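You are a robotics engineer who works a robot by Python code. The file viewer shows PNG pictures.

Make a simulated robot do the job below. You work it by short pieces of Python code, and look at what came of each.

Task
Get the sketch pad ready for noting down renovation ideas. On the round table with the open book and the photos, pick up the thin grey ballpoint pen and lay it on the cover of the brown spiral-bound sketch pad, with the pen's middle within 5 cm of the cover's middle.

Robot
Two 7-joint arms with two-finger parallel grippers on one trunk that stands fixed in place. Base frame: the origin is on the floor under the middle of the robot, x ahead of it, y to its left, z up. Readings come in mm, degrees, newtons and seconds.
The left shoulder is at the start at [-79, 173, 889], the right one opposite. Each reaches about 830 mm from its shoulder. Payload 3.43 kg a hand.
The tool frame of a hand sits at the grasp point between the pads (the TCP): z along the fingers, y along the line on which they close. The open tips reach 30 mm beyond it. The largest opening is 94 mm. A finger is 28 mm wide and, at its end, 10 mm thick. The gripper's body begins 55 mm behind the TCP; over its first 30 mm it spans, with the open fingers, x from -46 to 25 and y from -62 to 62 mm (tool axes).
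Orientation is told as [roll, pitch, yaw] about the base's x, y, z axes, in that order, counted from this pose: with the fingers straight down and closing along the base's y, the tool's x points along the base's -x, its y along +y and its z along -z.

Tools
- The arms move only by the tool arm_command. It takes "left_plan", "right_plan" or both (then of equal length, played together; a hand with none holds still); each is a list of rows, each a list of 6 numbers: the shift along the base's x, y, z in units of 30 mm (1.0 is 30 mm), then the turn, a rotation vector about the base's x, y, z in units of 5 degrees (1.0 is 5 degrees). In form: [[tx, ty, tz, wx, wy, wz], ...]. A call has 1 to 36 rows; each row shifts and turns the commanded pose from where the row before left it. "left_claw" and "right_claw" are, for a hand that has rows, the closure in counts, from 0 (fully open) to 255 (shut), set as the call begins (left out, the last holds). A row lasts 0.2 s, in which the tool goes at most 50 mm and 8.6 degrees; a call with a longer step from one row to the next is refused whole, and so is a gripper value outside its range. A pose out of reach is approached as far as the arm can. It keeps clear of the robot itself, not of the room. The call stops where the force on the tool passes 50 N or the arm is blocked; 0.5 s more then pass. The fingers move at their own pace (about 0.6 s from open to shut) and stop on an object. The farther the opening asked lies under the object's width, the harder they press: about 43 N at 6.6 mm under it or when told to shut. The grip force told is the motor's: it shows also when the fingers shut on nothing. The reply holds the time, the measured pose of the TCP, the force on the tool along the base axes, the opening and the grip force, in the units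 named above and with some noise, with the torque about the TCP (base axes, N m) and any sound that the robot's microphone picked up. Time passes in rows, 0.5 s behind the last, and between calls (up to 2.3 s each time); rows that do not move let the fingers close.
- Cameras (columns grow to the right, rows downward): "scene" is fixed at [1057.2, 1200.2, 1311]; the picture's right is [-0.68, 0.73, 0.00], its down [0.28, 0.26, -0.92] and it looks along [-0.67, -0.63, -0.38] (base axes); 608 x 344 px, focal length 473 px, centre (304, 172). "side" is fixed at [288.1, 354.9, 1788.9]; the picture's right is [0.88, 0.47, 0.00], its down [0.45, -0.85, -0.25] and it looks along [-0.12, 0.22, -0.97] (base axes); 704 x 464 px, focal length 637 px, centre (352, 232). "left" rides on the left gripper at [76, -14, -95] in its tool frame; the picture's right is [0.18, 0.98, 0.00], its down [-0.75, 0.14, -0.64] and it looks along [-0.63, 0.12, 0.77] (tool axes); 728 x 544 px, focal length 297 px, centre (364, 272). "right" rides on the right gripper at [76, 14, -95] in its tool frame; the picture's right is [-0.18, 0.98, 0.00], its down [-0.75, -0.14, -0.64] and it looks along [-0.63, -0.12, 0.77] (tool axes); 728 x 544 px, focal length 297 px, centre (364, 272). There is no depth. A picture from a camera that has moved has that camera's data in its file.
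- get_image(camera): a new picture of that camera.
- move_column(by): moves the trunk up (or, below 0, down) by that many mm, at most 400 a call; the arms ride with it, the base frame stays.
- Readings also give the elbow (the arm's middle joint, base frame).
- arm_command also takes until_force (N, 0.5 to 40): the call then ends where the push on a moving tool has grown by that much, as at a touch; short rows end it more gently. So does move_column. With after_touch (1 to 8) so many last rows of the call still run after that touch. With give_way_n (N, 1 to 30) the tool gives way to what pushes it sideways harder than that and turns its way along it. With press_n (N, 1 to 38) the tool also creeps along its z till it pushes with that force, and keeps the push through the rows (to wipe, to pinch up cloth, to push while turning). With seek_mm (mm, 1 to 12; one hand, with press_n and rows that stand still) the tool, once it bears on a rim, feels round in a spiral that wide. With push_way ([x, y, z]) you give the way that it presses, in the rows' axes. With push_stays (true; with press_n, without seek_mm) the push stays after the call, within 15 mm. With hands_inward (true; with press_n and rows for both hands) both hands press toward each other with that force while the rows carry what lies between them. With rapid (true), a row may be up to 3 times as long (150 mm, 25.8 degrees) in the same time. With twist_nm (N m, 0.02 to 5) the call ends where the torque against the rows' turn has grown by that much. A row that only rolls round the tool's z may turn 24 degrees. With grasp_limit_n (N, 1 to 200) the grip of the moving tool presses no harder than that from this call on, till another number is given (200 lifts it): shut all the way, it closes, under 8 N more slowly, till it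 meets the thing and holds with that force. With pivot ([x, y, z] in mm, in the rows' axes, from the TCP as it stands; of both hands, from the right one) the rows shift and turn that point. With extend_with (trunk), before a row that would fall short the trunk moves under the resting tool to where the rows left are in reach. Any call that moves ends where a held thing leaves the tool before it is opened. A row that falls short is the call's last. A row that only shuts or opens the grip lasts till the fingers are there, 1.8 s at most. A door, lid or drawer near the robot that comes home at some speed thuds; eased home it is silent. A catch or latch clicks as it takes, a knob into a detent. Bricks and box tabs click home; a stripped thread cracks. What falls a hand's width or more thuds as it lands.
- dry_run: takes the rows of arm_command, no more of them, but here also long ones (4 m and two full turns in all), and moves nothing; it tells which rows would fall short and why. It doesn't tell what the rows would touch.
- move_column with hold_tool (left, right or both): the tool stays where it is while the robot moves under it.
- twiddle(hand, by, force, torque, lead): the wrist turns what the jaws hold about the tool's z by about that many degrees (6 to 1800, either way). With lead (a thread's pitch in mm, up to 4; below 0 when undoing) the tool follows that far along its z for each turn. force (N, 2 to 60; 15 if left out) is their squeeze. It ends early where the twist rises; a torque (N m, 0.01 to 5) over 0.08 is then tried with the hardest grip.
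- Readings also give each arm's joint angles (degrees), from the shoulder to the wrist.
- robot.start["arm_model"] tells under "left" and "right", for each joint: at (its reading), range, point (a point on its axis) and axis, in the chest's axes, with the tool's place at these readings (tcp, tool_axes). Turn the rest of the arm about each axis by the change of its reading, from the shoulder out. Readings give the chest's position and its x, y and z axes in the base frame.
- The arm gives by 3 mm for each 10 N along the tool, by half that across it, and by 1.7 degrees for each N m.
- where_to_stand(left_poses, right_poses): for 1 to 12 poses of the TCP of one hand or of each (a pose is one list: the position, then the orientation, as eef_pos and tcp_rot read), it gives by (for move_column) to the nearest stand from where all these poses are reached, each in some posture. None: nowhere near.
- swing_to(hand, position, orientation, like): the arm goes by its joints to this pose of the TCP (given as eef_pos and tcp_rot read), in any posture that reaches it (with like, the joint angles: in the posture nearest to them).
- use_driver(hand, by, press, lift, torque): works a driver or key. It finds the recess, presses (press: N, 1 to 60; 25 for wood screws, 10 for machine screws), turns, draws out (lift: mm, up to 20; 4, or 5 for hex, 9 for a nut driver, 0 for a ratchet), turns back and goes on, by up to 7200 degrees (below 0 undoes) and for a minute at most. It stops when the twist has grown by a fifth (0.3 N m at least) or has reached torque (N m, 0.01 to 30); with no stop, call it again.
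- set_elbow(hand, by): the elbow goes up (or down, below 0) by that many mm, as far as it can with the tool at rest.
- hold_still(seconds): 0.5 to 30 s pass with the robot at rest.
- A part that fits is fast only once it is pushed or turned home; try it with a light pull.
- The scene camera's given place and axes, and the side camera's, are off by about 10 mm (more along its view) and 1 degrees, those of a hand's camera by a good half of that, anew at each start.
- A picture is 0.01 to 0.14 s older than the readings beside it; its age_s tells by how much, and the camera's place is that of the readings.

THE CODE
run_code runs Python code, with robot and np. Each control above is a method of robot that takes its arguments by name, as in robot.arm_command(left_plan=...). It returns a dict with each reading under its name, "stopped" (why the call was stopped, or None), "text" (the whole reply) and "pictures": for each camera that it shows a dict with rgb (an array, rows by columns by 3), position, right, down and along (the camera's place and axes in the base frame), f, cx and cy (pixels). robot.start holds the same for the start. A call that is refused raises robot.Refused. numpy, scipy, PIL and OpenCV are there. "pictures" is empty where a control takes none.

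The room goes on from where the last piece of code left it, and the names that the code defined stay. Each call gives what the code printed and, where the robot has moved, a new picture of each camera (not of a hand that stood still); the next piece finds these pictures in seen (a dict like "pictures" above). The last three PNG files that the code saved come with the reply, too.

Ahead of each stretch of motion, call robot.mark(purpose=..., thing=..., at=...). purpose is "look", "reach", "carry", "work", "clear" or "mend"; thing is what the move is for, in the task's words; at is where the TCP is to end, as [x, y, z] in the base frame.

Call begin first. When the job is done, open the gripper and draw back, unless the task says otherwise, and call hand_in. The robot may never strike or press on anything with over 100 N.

Request:
begin()

```text
The code runs in /workdir/runs/start0.
t: 0.0
left_eef_pos: [38.8, 526.0, 1003.5]
left_tcp_rot: [0.0, 0.1, 0.0]
left_contact_force: [-0.1, -0.1, 0.7]
left_ft_torque: [0.02, 0.01, 0.01]
left_grip_width: 93.9
left_finger_force: 0.1
left_joint angles: [50.2, -16.9, -17.0, 89.6, -2.0, 83.9, -69.7]
left_elbow: [-64.6, 244.1, 1202.0]
right_eef_pos: [363.7, 28.7, 967.8]
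right_tcp_rot: [0.1, 0.0, 0.0]
right_contact_force: [0.4, 0.2, -0.9]
right_ft_torque: [0.0, 0.03, 0.0]
right_grip_width: 93.8
right_finger_force: 0.1
right_joint angles: [-38.0, 30.0, 3.0, 64.7, -23.9, 89.8, 39.6]
right_elbow: [122.5, -148.7, 1141.3]
trunk travel left (down, up): [-164.0, 171.0]
chest position: [-108.7, -0.4, 895.0]
chest axes: [[0.9809, 0.0004, -0.1944], [-0.0004, 1.0, 0.0], [0.1944, 0.0001, 0.9809]]
at 0 s; pictures: scene, right, left, side
```

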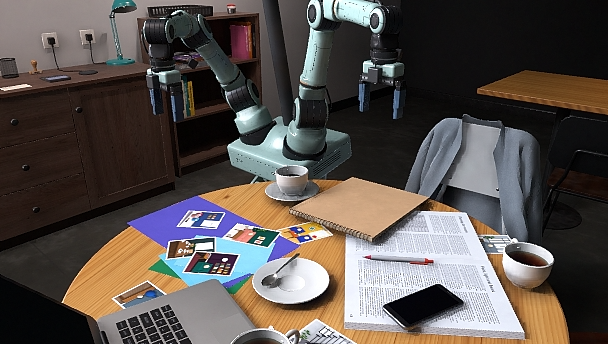

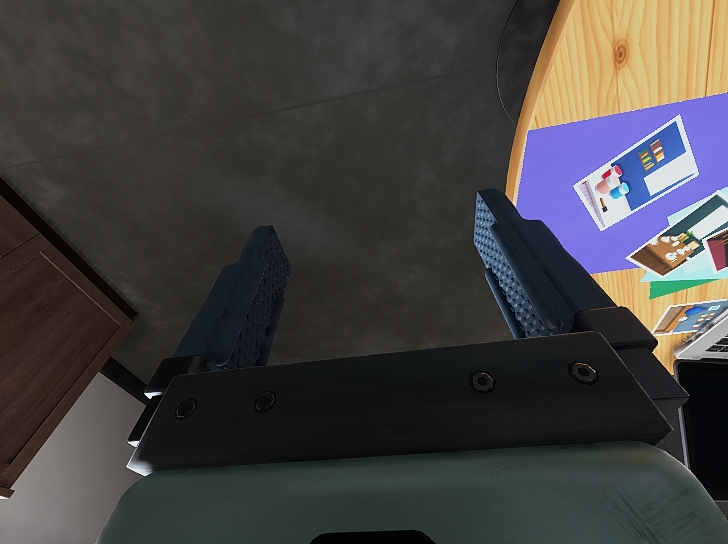

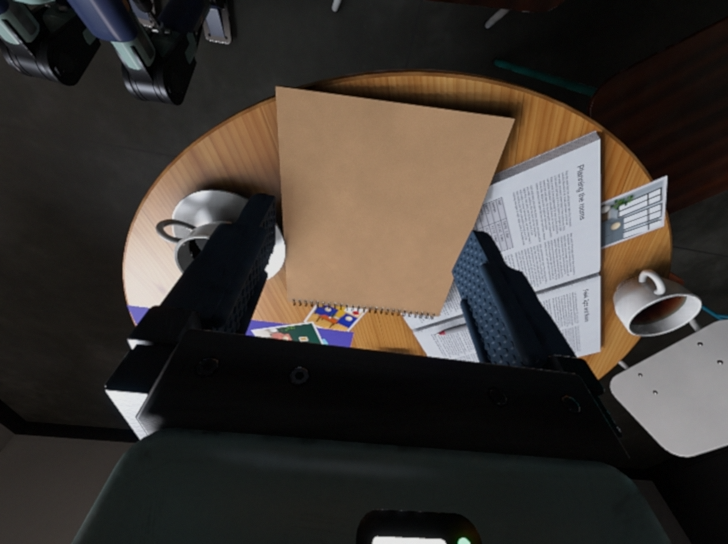

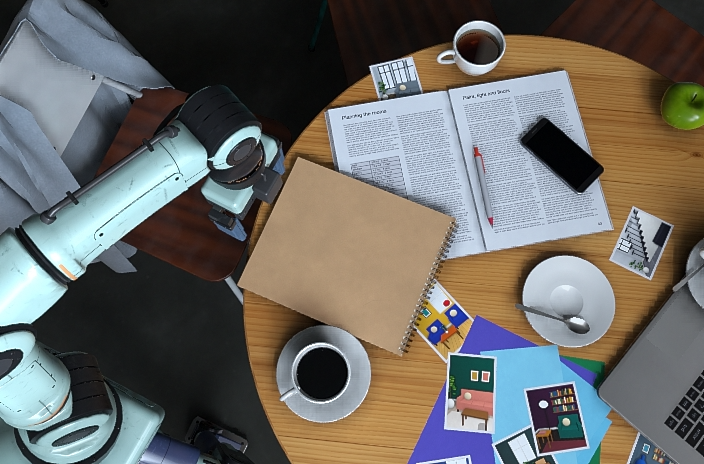

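```python
from PIL import Image
print(robot.start.keys())
P=robot.start['pictures']
for k,v in P.items():
    print(k,{a:(b if a!='rgb' else b.shape) for a,b in v.items()})
def crop(p,box,s,name):
    im=Image.fromarray(p['rgb']).crop(box); im=im.resize((im.width*s,im.height*s),Image.LANCZOS); im.save(name)
crop(P['side'],(440,120,560,250),8,'a.png')
crop(P['scene'],(330,220,480,300),8,'b.png')
crop(P['scene'],(230,150,608,344),3,'c.png')
print(robot.start['arm_model'])
```

```text
dict_keys(['stopped', 'text', 't', 'left_eef_pos', 'left_tcp_rot', 'left_contact_force', 'left_ft_torque', 'left_grip_width', 'left_finger_force', 'left_joint angles', 'left_elbow', 'right_eef_pos', 'right_tcp_rot', 'right_contact_force', 'right_ft_torque', 'right_grip_width', 'right_finger_force', 'right_joint angles', 'right_elbow', 'trunk travel left (down, up)', 'chest position', 'chest axes', 'pictures', 'arm_model'])
scene {'position': array([1057.2, 1200.2, 1311. ]), 'right': array([-0.6832,  0.7302,  0.    ]), 'down': array([ 0.28  ,  0.262 , -0.9236]), 'along': array([-0.6744, -0.631 , -0.3835]), 'f': 472.6, 'cx': 304.0, 'cy': 172.0, 'age_s': 0.042, 'rgb': (344, 608, 3)}
right {'position': array([ 286.4,   43.2, 1061.8]), 'right': array([1.836e-01, 9.830e-01, 9.000e-04]), 'down': array([ 0.7536, -0.1414,  0.6419]), 'along': array([ 0.6312, -0.1171, -0.7667]), 'f': 297.2, 'cx': 364.0, 'cy': 272.0, 'age_s': 0.031, 'rgb': (544, 728, 3)}
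left {'position': array([ -37.7,  511.3, 1099. ]), 'right': array([-0.1853,  0.9827,  0.    ]), 'down': array([0.7531, 0.1419, 0.6424]), 'along': array([ 0.6313,  0.119 , -0.7664]), 'f': 297.2, 'cx': 364.0, 'cy': 272.0, 'age_s': 0.035, 'rgb': (544, 728, 3)}
side {'position': array([ 288.1,  354.9, 1788.9]), 'right': array([0.8827, 0.4699, 0.    ]), 'down': array([ 0.4545, -0.8537, -0.2543]), 'along': array([-0.1195,  0.2245, -0.9671]), 'f': 637.4, 'cx': 352.0, 'cy': 232.0, 'age_s': 0.038, 'rgb': (464, 704, 3)}
{'left': {'at': [50.24, -16.9, -17.04, 89.55, -1.95, 83.94, -69.74], 'range': [[-129.0, 129.0], [-84.0, 118.0], [-147.0, 147.0], [2.0, 147.0], [-164.0, 164.0], [-115.0, 115.0], [-172.0, 172.0]], 'point': [[30.0, 119.2, -148.5], [30.0, 173.4, 0.0], [12.0, 184.9, 94.4], [-17.2, 244.6, 312.9], [10.2, 337.4, 344.1], [82.7, 526.2, 336.6], [96.3, 526.2, 268.0]], 'axis': [[0.0, 0.3429, 0.9394], [-0.7688, 0.6007, -0.2193], [0.186, -0.1181, -0.9754], [-0.9144, 0.3426, -0.2158], [-0.3582, -0.9329, 0.0367], [-0.9203, 0.3462, -0.1824], [-0.1944, 0.0, 0.9809]], 'slides': [False, False, False, False, False, False, False], 'tcp': [122.6, 526.2, 135.6], 'tool_axes': [[-0.9809, -0.0001, -0.1944], [-0.0001, 1.0, 0.0], [0.1944, 0.0, -0.9809]]}, 'right': {'at': [-38.0, 29.96, 2.98, 64.73, -23.94, 89.81, 39.65], 'range': [[-129.0, 129.0], [-84.0, 118.0], [-147.0, 147.0], [2.0, 147.0], [-164.0, 164.0], [-115.0, 115.0], [-172.0, 172.0]], 'point': [[30.0, -119.2, -148.5], [30.0, -173.4, 0.0], [68.1, -174.2, 88.9], [179.9, -150.9, 286.7], [254.7, -101.2, 334.3], [407.6, 28.0, 364.0], [421.2, 28.1, 295.3]], 'axis': [[0.0, 0.3429, -0.9394], [-0.6156, 0.7403, 0.2702], [0.3935, -0.0083, 0.9193], [-0.6503, 0.7043, 0.2847], [0.7556, 0.6384, 0.1466], [-0.6262, 0.7697, -0.1241], [0.1946, 0.0002, -0.9809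]], 'slides': [False, False, False, False, False, False, False], 'tcp': [447.5, 28.1, 162.9], 'tool_axes': [[-0.9809, -0.0004, -0.1946], [-0.0004, 1.0, 0.0001], [0.1946, 0.0002, -0.9809]]}}
at 0 s; pictures: a.png, b.png, c.png
```

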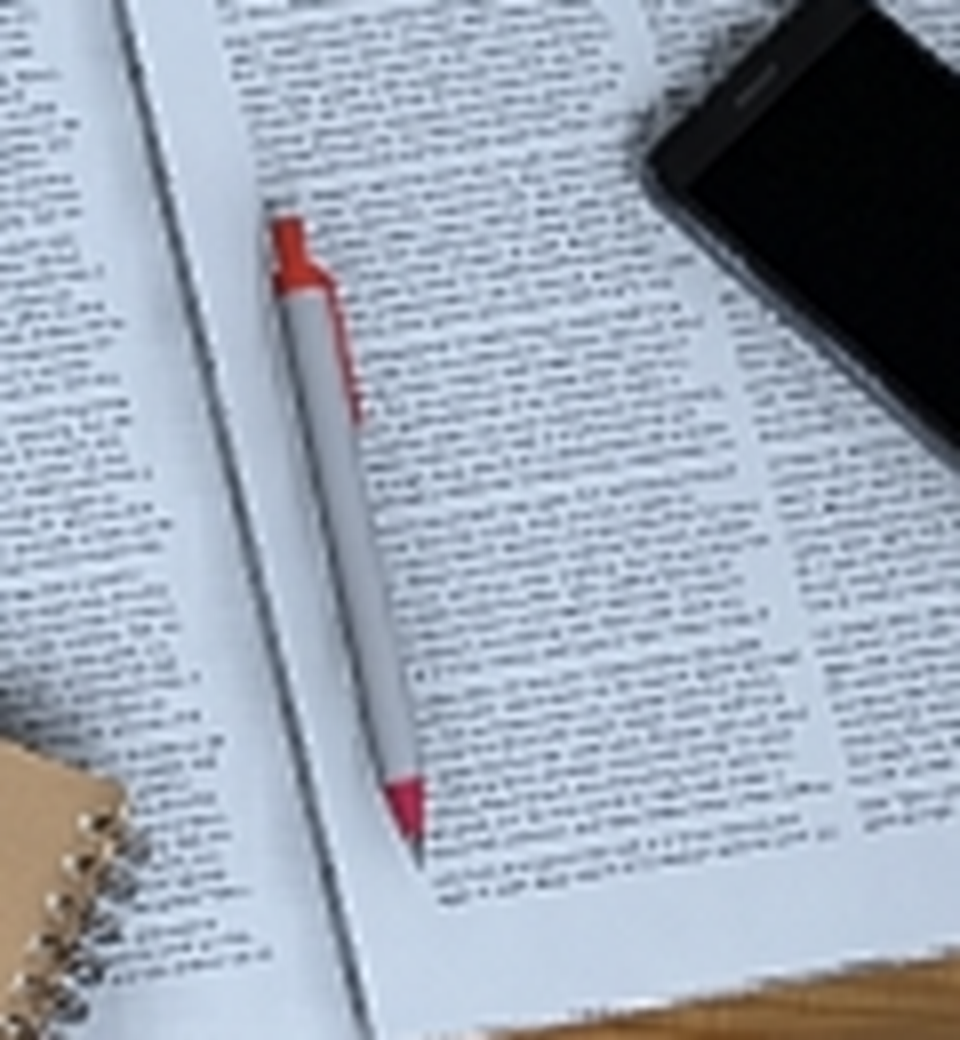

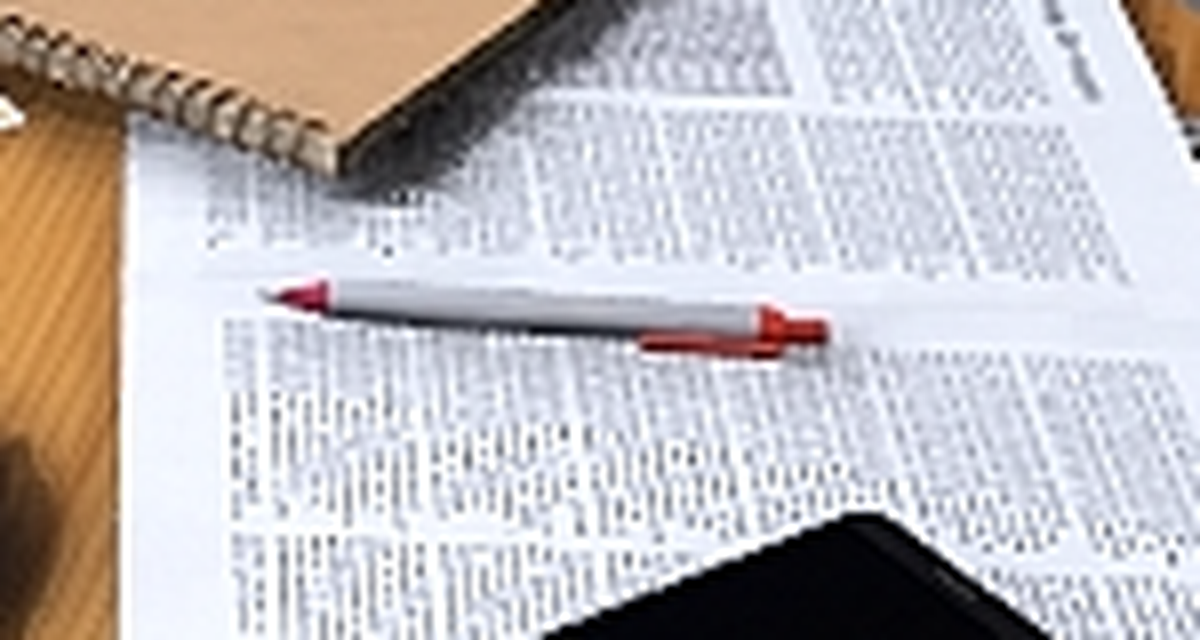

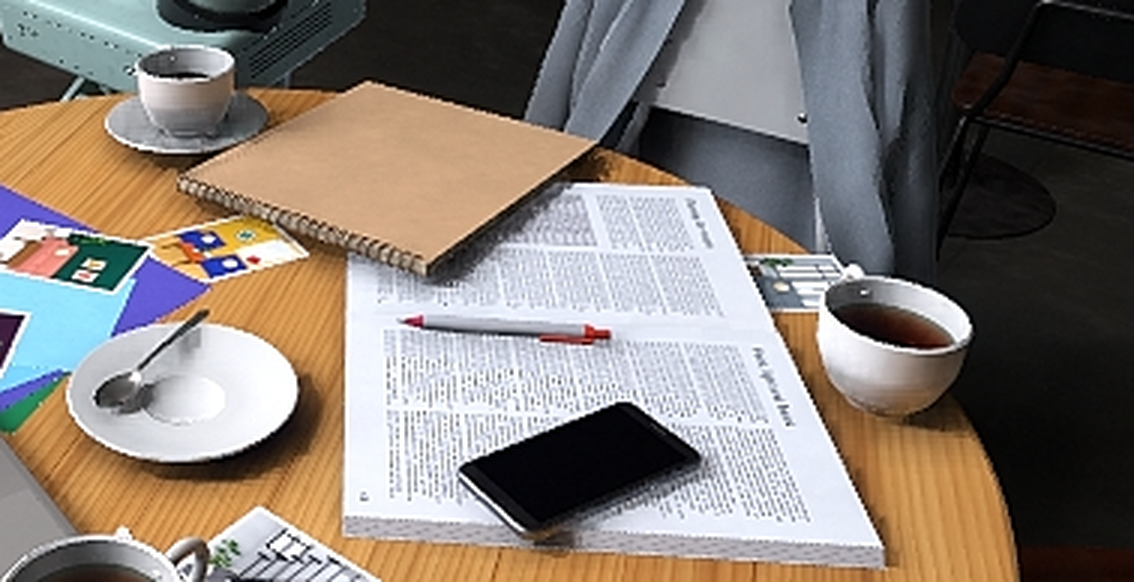

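```python
def ray(p,u,v):
    d=p['along']+p['right']*(u-p['cx'])/p['f']+p['down']*(v-p['cy'])/p['f']
    return np.array(p['position'],float),d/np.linalg.norm(d)
def tri(obs):
    A=np.zeros((3,3));b=np.zeros(3);R=[ray(*o) for o in obs]
    for o,d in R:
        M=np.eye(3)-np.outer(d,d);A+=M;b+=M@o
    x=np.linalg.solve(A,b)
    return x.round(1),[round(float(np.linalg.norm(np.cross(x-o,d))),1) for o,d in R]
def proj(p,x):
    d=np.array(x,float)-p['position'];z=d@p['along']
    return np.array([p['cx']+p['f']*(d@p['right'])/z,p['cy']+p['f']*(d@p['down'])/z])
def onz(p,u,v,z):
    o,d=ray(p,u,v);return o+d*(z-o[2])/d[2]
S,C,L=P['side'],P['scene'],P['left']
print('tip',tri([(S,440+421/8,120+868/8),(C,330+260/8,220+294/8),(L,437,333)]))
print('tip',tri([(S,440+421/8,120+868/8),(C,330+260/8,220+294/8)]))
print('btn',tri([(S,440+286/8,120+217/8),(C,330+830/8,220+332/8)]))
for n,s,c,l in [('A',(298,157),(429.5,197),(515,118)),('B',(455,217),(372,237.5),(440,314)),('C',(403,354),(289.5,209),(288,299)),('D',(238,286),(352.5,177),(276,86))]:
    print(n,tri([(S,*s),(C,*c)]),tri([(S,*s),(C,*c),(L,*l)]))
crop(S,(0,0,704,464),2,'a.png');crop(L,(240,60,700,400),3,'b.png');crop(C,(0,150,608,344),3,'c.png')
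```

```text
tip (array([358.8, 712.7, 765. ]), [8.0, 3.8, 6.9])
tip (array([361.9, 710.3, 768.9]), [4.8, 4.8])
btn (array([276.2, 828.1, 768.7]), [4.3, 4.3])
A (array([ 15.1, 669.6, 771.3]), [6.0, 6.0]) (array([ 10.9, 670.9, 769.7]), [9.0, 3.6, 5.8])
B (array([299.8, 692.5, 781.7]), [2.1, 2.1]) (array([296.5, 694.2, 777.9]), [5.1, 3.2, 5.9])
C (array([322.4, 456.7, 777.8]), [5.1, 5.1]) (array([318.1, 454.9, 770.4]), [8.2, 5.9, 6.3])
D (array([ 36.2, 430.3, 765.9]), [6.7, 6.7]) (array([ 30.5, 431.1, 760.5]), [10.3, 5.4, 7.3])
at 0 s; pictures: a.png, b.png, c.png
```

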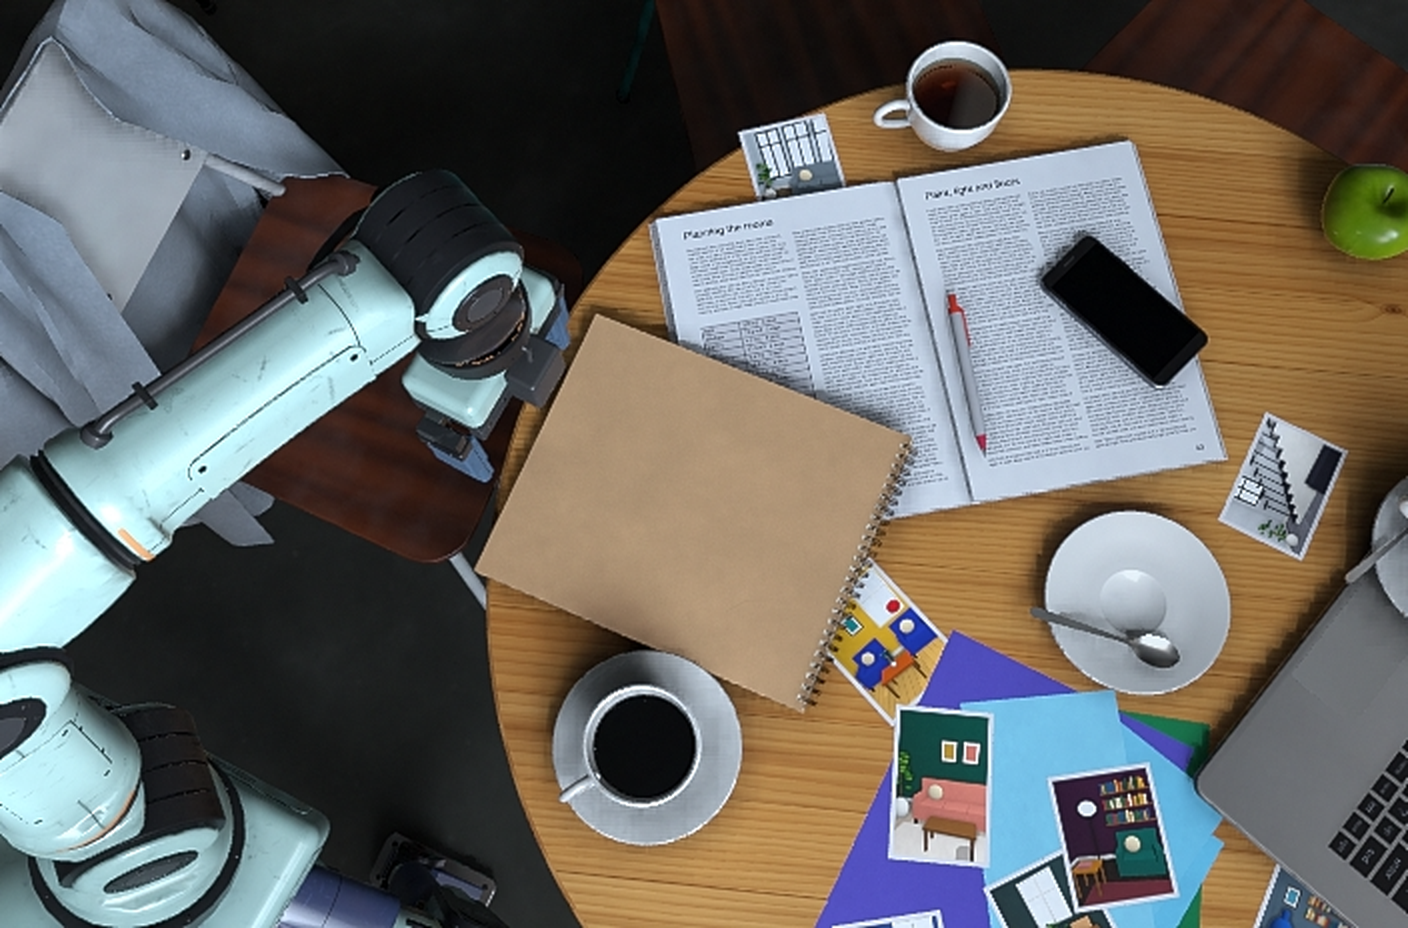

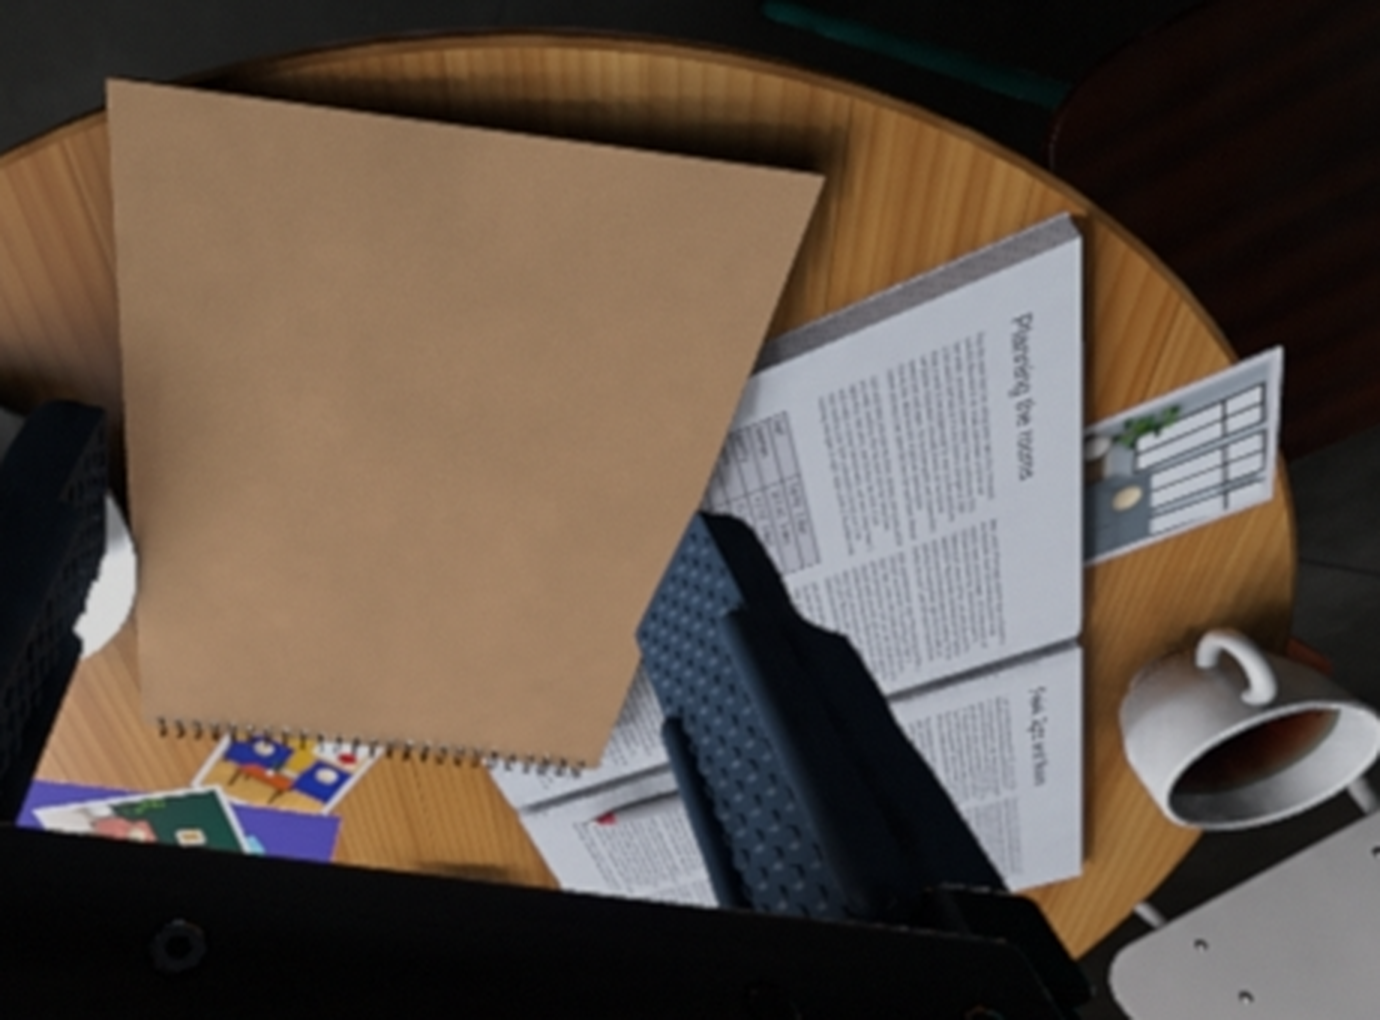

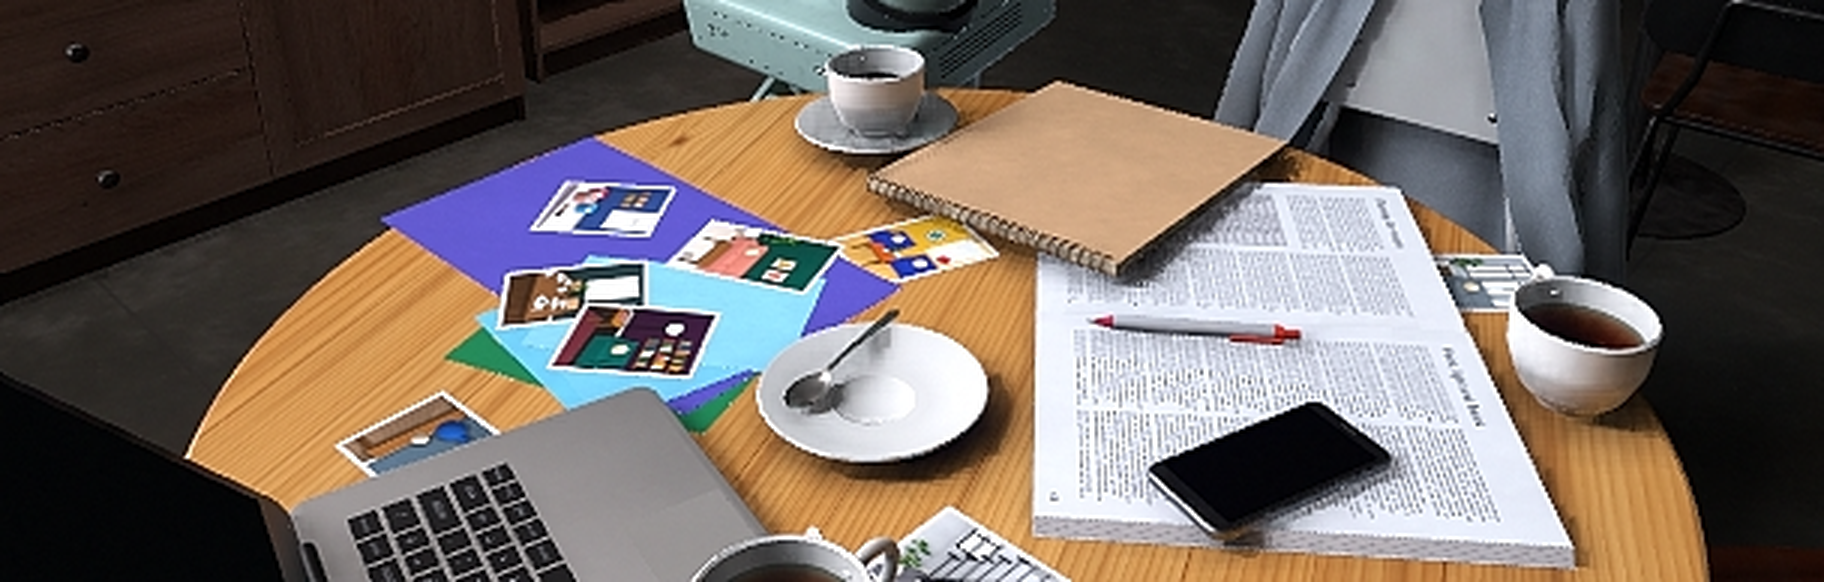

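```python
from scipy.spatial.transform import Rotation as Rot
R0=np.diag([-1.,1,-1])
def Rof(rpy): return Rot.from_euler('xyz',rpy,degrees=True)
def eul(R): return R.as_euler('xyz',degrees=True).round(1).tolist()
pen=np.array([317,770,766.]);pd=np.array([-0.588,0.809,0]);pn=np.array([0.809,0.588,0])
print(robot.where_to_stand(left_poses=[[317,770,790,0,0,-54]]))
print(robot.where_to_stand(left_poses=[[317,770,790,0,0,-54],[317,770,850,0,0,-54],[165,562,800,0,0,-54]]))
for a in (0,10,20,30):
  for b in (0,10,20,30):
    # lean: fingers point outward: a about the pen's axis, b about closing line
    R=Rot.from_rotvec(-pd*np.radians(a))*Rot.from_rotvec(pn*np.radians(b))*Rof([0,0,-54])
    z=(R.as_matrix()@R0)[:,2]
    r=robot.where_to_stand(left_poses=[list(pen-z*24)+eul(R)])
    print(a,b,z.round(2),r.get('text'))
```

```text
{'stopped': None, 'text': 'by: None', 'by': None, 'pictures': {}}
{'stopped': None, 'text': 'by: None', 'by': None, 'pictures': {}}
0 0 [ 0.  0. -1.] by: None
0 10 [-0.1   0.14 -0.98] by: None
0 20 [-0.2   0.28 -0.94] by: None
0 30 [-0.29  0.4  -0.87] by: None
10 0 [ 0.14  0.1  -0.98] by: None
10 10 [ 0.04  0.24 -0.97] by: None
10 20 [-0.07  0.37 -0.93] by: None
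10 30 [-0.17  0.49 -0.85] by: None
20 0 [ 0.28  0.2  -0.94] by: None
20 10 [ 0.17  0.34 -0.93] by: None
20 20 [ 0.06  0.47 -0.88] by: None
20 30 [-0.05  0.58 -0.81] by: None
30 0 [ 0.4   0.29 -0.87] by: None
30 10 [ 0.3   0.43 -0.85] by: 100.0
30 20 [ 0.18  0.55 -0.81] by: 100.0
30 30 [ 0.06  0.66 -0.75] by: 100.0
at 0 s; pictures: scene, side
```

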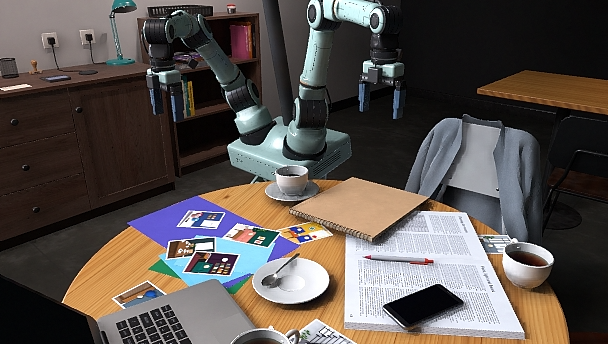

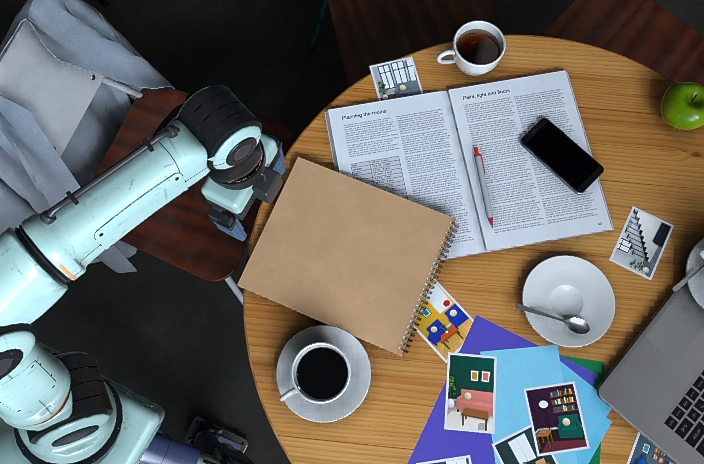

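```python
sh=np.array([-79,173,889.])
def maxreach(R,z,ang,lo=450,hi=900):
    u=np.array([np.cos(np.radians(ang)),np.sin(np.radians(ang)),0]);best=None;log=[]
    while hi-lo>2:
        m=(lo+hi)/2;p=sh+u*m;p[2]=z
        r=robot.where_to_stand(left_poses=[p.tolist()+eul(R)])
        log.append((round(m),r['by']))
        if r['by'] is None: hi=m
        else: lo=m;best=r['by']
    return lo,best,sorted(log)
import time
t=time.time()
print(maxreach(Rof([0,0,-54]),790,56.4),time.time()-t)
def rows_to(p0,R0_,p1,R1,n):
    d=(np.array(p1)-np.array(p0))/30/n; w=np.degrees((R1*R0_.inv()).as_rotvec())/5/n
    return [list(d)+list(w)]*n
p0=np.array(robot.start['left_eef_pos']);Rs=Rof(robot.start['left_tcp_rot'])
print(robot.dry_run(left_plan=rows_to(p0,Rs,[317,770,790],Rof([0,0,-54]),20))['text'])
```

```text
(601.171875, 100.0, [(562, 100.0), (591, 100.0), (598, 100.0), (601, 100.0), (603, None), (605, None), (619, None), (675, None)]) 0.8828608989715576
left hand would fall short: row 14, 15, 16, 17, 18, 19, 20 (row 14: the arm is stretched; short by 12.0 mm and 1.0 degrees; no clear posture reaches the last pose from here; with extend_with the robot looks for a place from which the rows are in reach)
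at 0 s; pictures: scene, side
```

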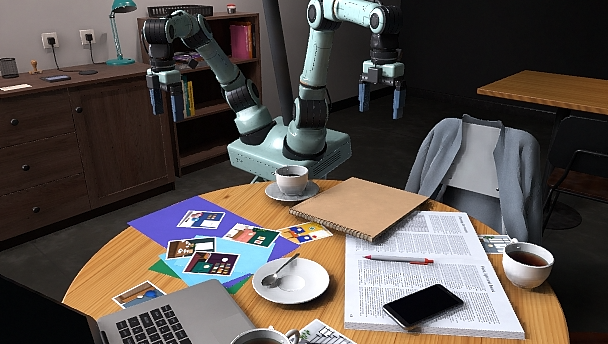

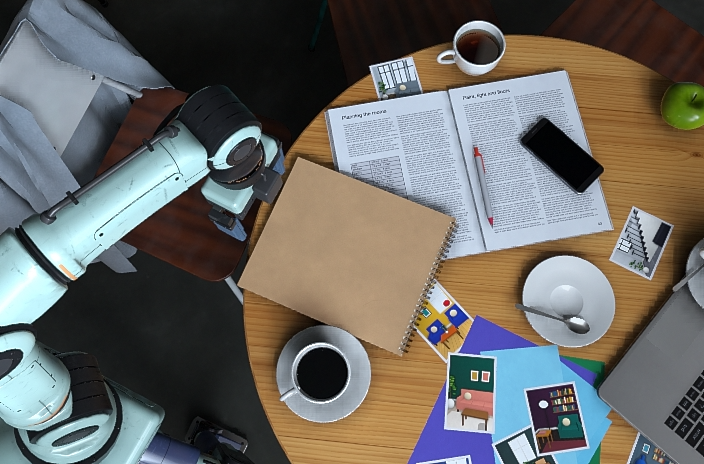

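```python
R=Rof([0,0,-54])
for ang in (0,56.4,90):
  for z in (600,700,790,900):
    u=np.array([np.cos(np.radians(ang)),np.sin(np.radians(ang)),0]);out=[];last='x'
    for m in range(480,760,8):
        p=sh+u*m;p[2]=z
        b=robot.where_to_stand(left_poses=[p.tolist()+eul(R)])['by']
        if b!=last: out.append((m,b));last=b
    print(ang,z,out)
```

```text
0 600 [(480, 0.0), (504, -100.0), (608, None)]
0 700 [(480, 0.0), (512, 100.0), (608, None)]
0 790 [(480, 0.0), (496, 100.0), (616, None)]
0 900 [(480, 100.0), (600, None)]
56.4 600 [(480, 0.0), (504, -100.0), (600, None)]
56.4 700 [(480, 0.0), (600, None)]
56.4 790 [(480, 0.0), (496, 100.0), (608, None)]
56.4 900 [(480, 100.0), (592, None)]
90 600 [(480, 0.0), (504, -100.0), (600, None)]
90 700 [(480, 0.0), (600, None)]
90 790 [(480, 0.0), (496, 100.0), (600, None)]
90 900 [(480, 100.0), (584, None)]
at 0 s; pictures: scene, side
```

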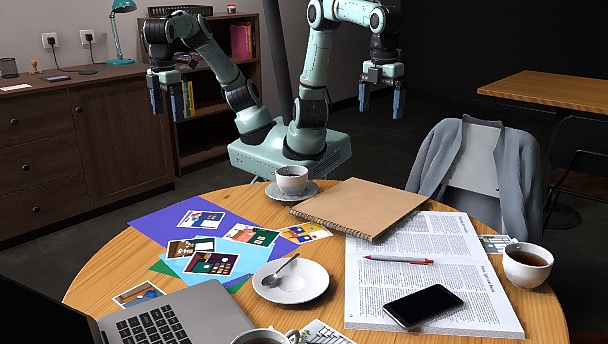

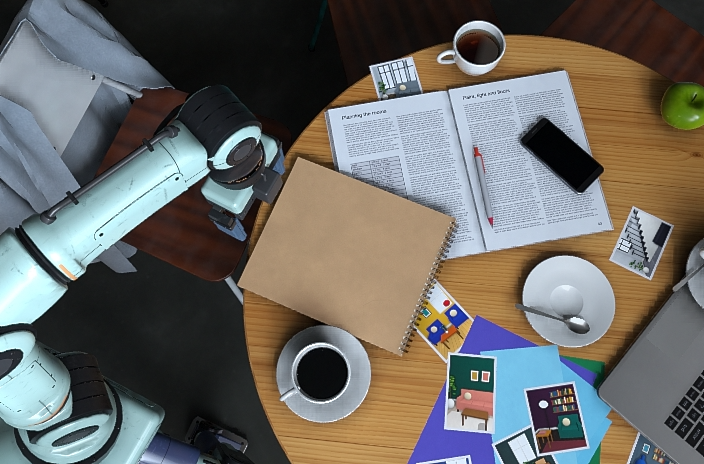

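```python
from scipy.optimize import least_squares
AM=robot.start['arm_model']['left']
cp=np.array(robot.start['chest position']);ca=np.array(robot.start['chest axes']).T
def fk(q,cp=cp,ca=ca):
    R=np.eye(3);t=np.zeros(3);pts=[]
    for i in range(7):
        a=np.array(AM['axis'][i]);a=a/np.linalg.norm(a);p=np.array(AM['point'][i])
        pts.append(cp+ca@(R@p+t))
        Ri=Rot.from_rotvec(a*np.radians(q[i]-AM['at'][i])).as_matrix()
        t=R@(p-Ri@p)+t;R=R@Ri
    return cp+ca@(R@np.array(AM['tcp'])+t), ca@R@np.array(AM['tool_axes']).T, np.array(pts)
q0=np.array(AM['at']);print(fk(q0)[0],fk(q0)[2].round(0))
for e in (2,10,20,30,40):
    q=q0.copy();q[3]=e;pts=fk(q)[2];print(e,np.linalg.norm(pts[5]-pts[1]))
def grasp_R(psi,a,b):
    th=np.radians(36-psi);n=np.array([np.cos(th),np.sin(th),0]);d=np.array([-n[1],n[0],0])
    return Rot.from_rotvec(-d*np.radians(a))*Rot.from_rotvec(n*np.radians(b))*Rof([0,0,-54-psi])
for psi,a,b in [(15,0,50),(20,0,45),(20,4,42),(25,0,40),(25,3,38),(30,0,35),(30,0,38),(35,0,35),(40,0,30)]:
    R=grasp_R(psi,a,b);M=R.as_matrix()@R0
    corner=pen-pd*8;corner[2]=762
    tcp=corner-M@np.array([-8,0,30]);w=tcp-205*M[:,2]
    print(psi,a,b,tcp.round(0),eul(R),round(np.linalg.norm(w-sh)),robot.dry_run(left_plan=rows_to(p0,Rs,tcp,R,20))['text'])
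crop(L,(100,170,620,420),3,'a.png');crop(P['right'],(130,170,680,420),3,'b.png')
im=Image.new('RGB',(1400,800));im.paste(Image.fromarray(C['rgb']).crop((130,50,200,130)).resize((700,800),Image.LANCZOS),(0,0));im.paste(Image.fromarray(C['rgb']).crop((345,50,415,130)).resize((700,800),Image.LANCZOS),(700,0));im.save('c.png')
```

```text
[  37.7085  525.8626 1004.1766] [[-108.  119.  744.]
 [ -79.  173.  889.]
 [ -79.  185.  985.]
 [ -65.  244. 1205.]
 [ -32.  337. 1231.]
 [  38.  526. 1209.]
 [  38.  526. 1139.]]
2 621.1608542219052
10 623.8486146032004
20 622.9409117258659
30 617.2997609321443
40 606.9682340515467
15 0 50 [328. 747. 787.] [0.0, 50.0, -69.0] 631 left hand would fall short: row 20 (row 20: the arm is stretched; short by 12.0 mm and 2.0 degrees; the last pose is in reach with the trunk moved by 100.0 mm; with extend_with the robot looks for a place from which the rows are in reach)
20 0 45 [326. 749. 789.] [0.0, 45.0, -74.0] 625 every row is in reach
20 4 42 [324. 749. 790.] [5.4, 41.9, -70.4] 619 every row is in reach
25 0 40 [324. 751. 790.] [0.0, 40.0, -79.0] 623 every row is in reach
25 3 38 [323. 751. 791.] [3.8, 37.9, -76.7] 619 every row is in reach
30 0 35 [323. 753. 791.] [-0.0, 35.0, -84.0] 625 every row is in reach
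30 0 38 [323. 751. 791.] [-0.0, 38.0, -84.0] 618 every row is in reach
35 0 35 [322. 753. 791.] [0.0, 35.0, -89.0] 617 every row is in reach
40 0 30 [321. 755. 792.] [0.0, 30.0, -94.0] 626 every row is in reach
at 0 s; pictures: scene, side, a.png, b.png, c.png
```

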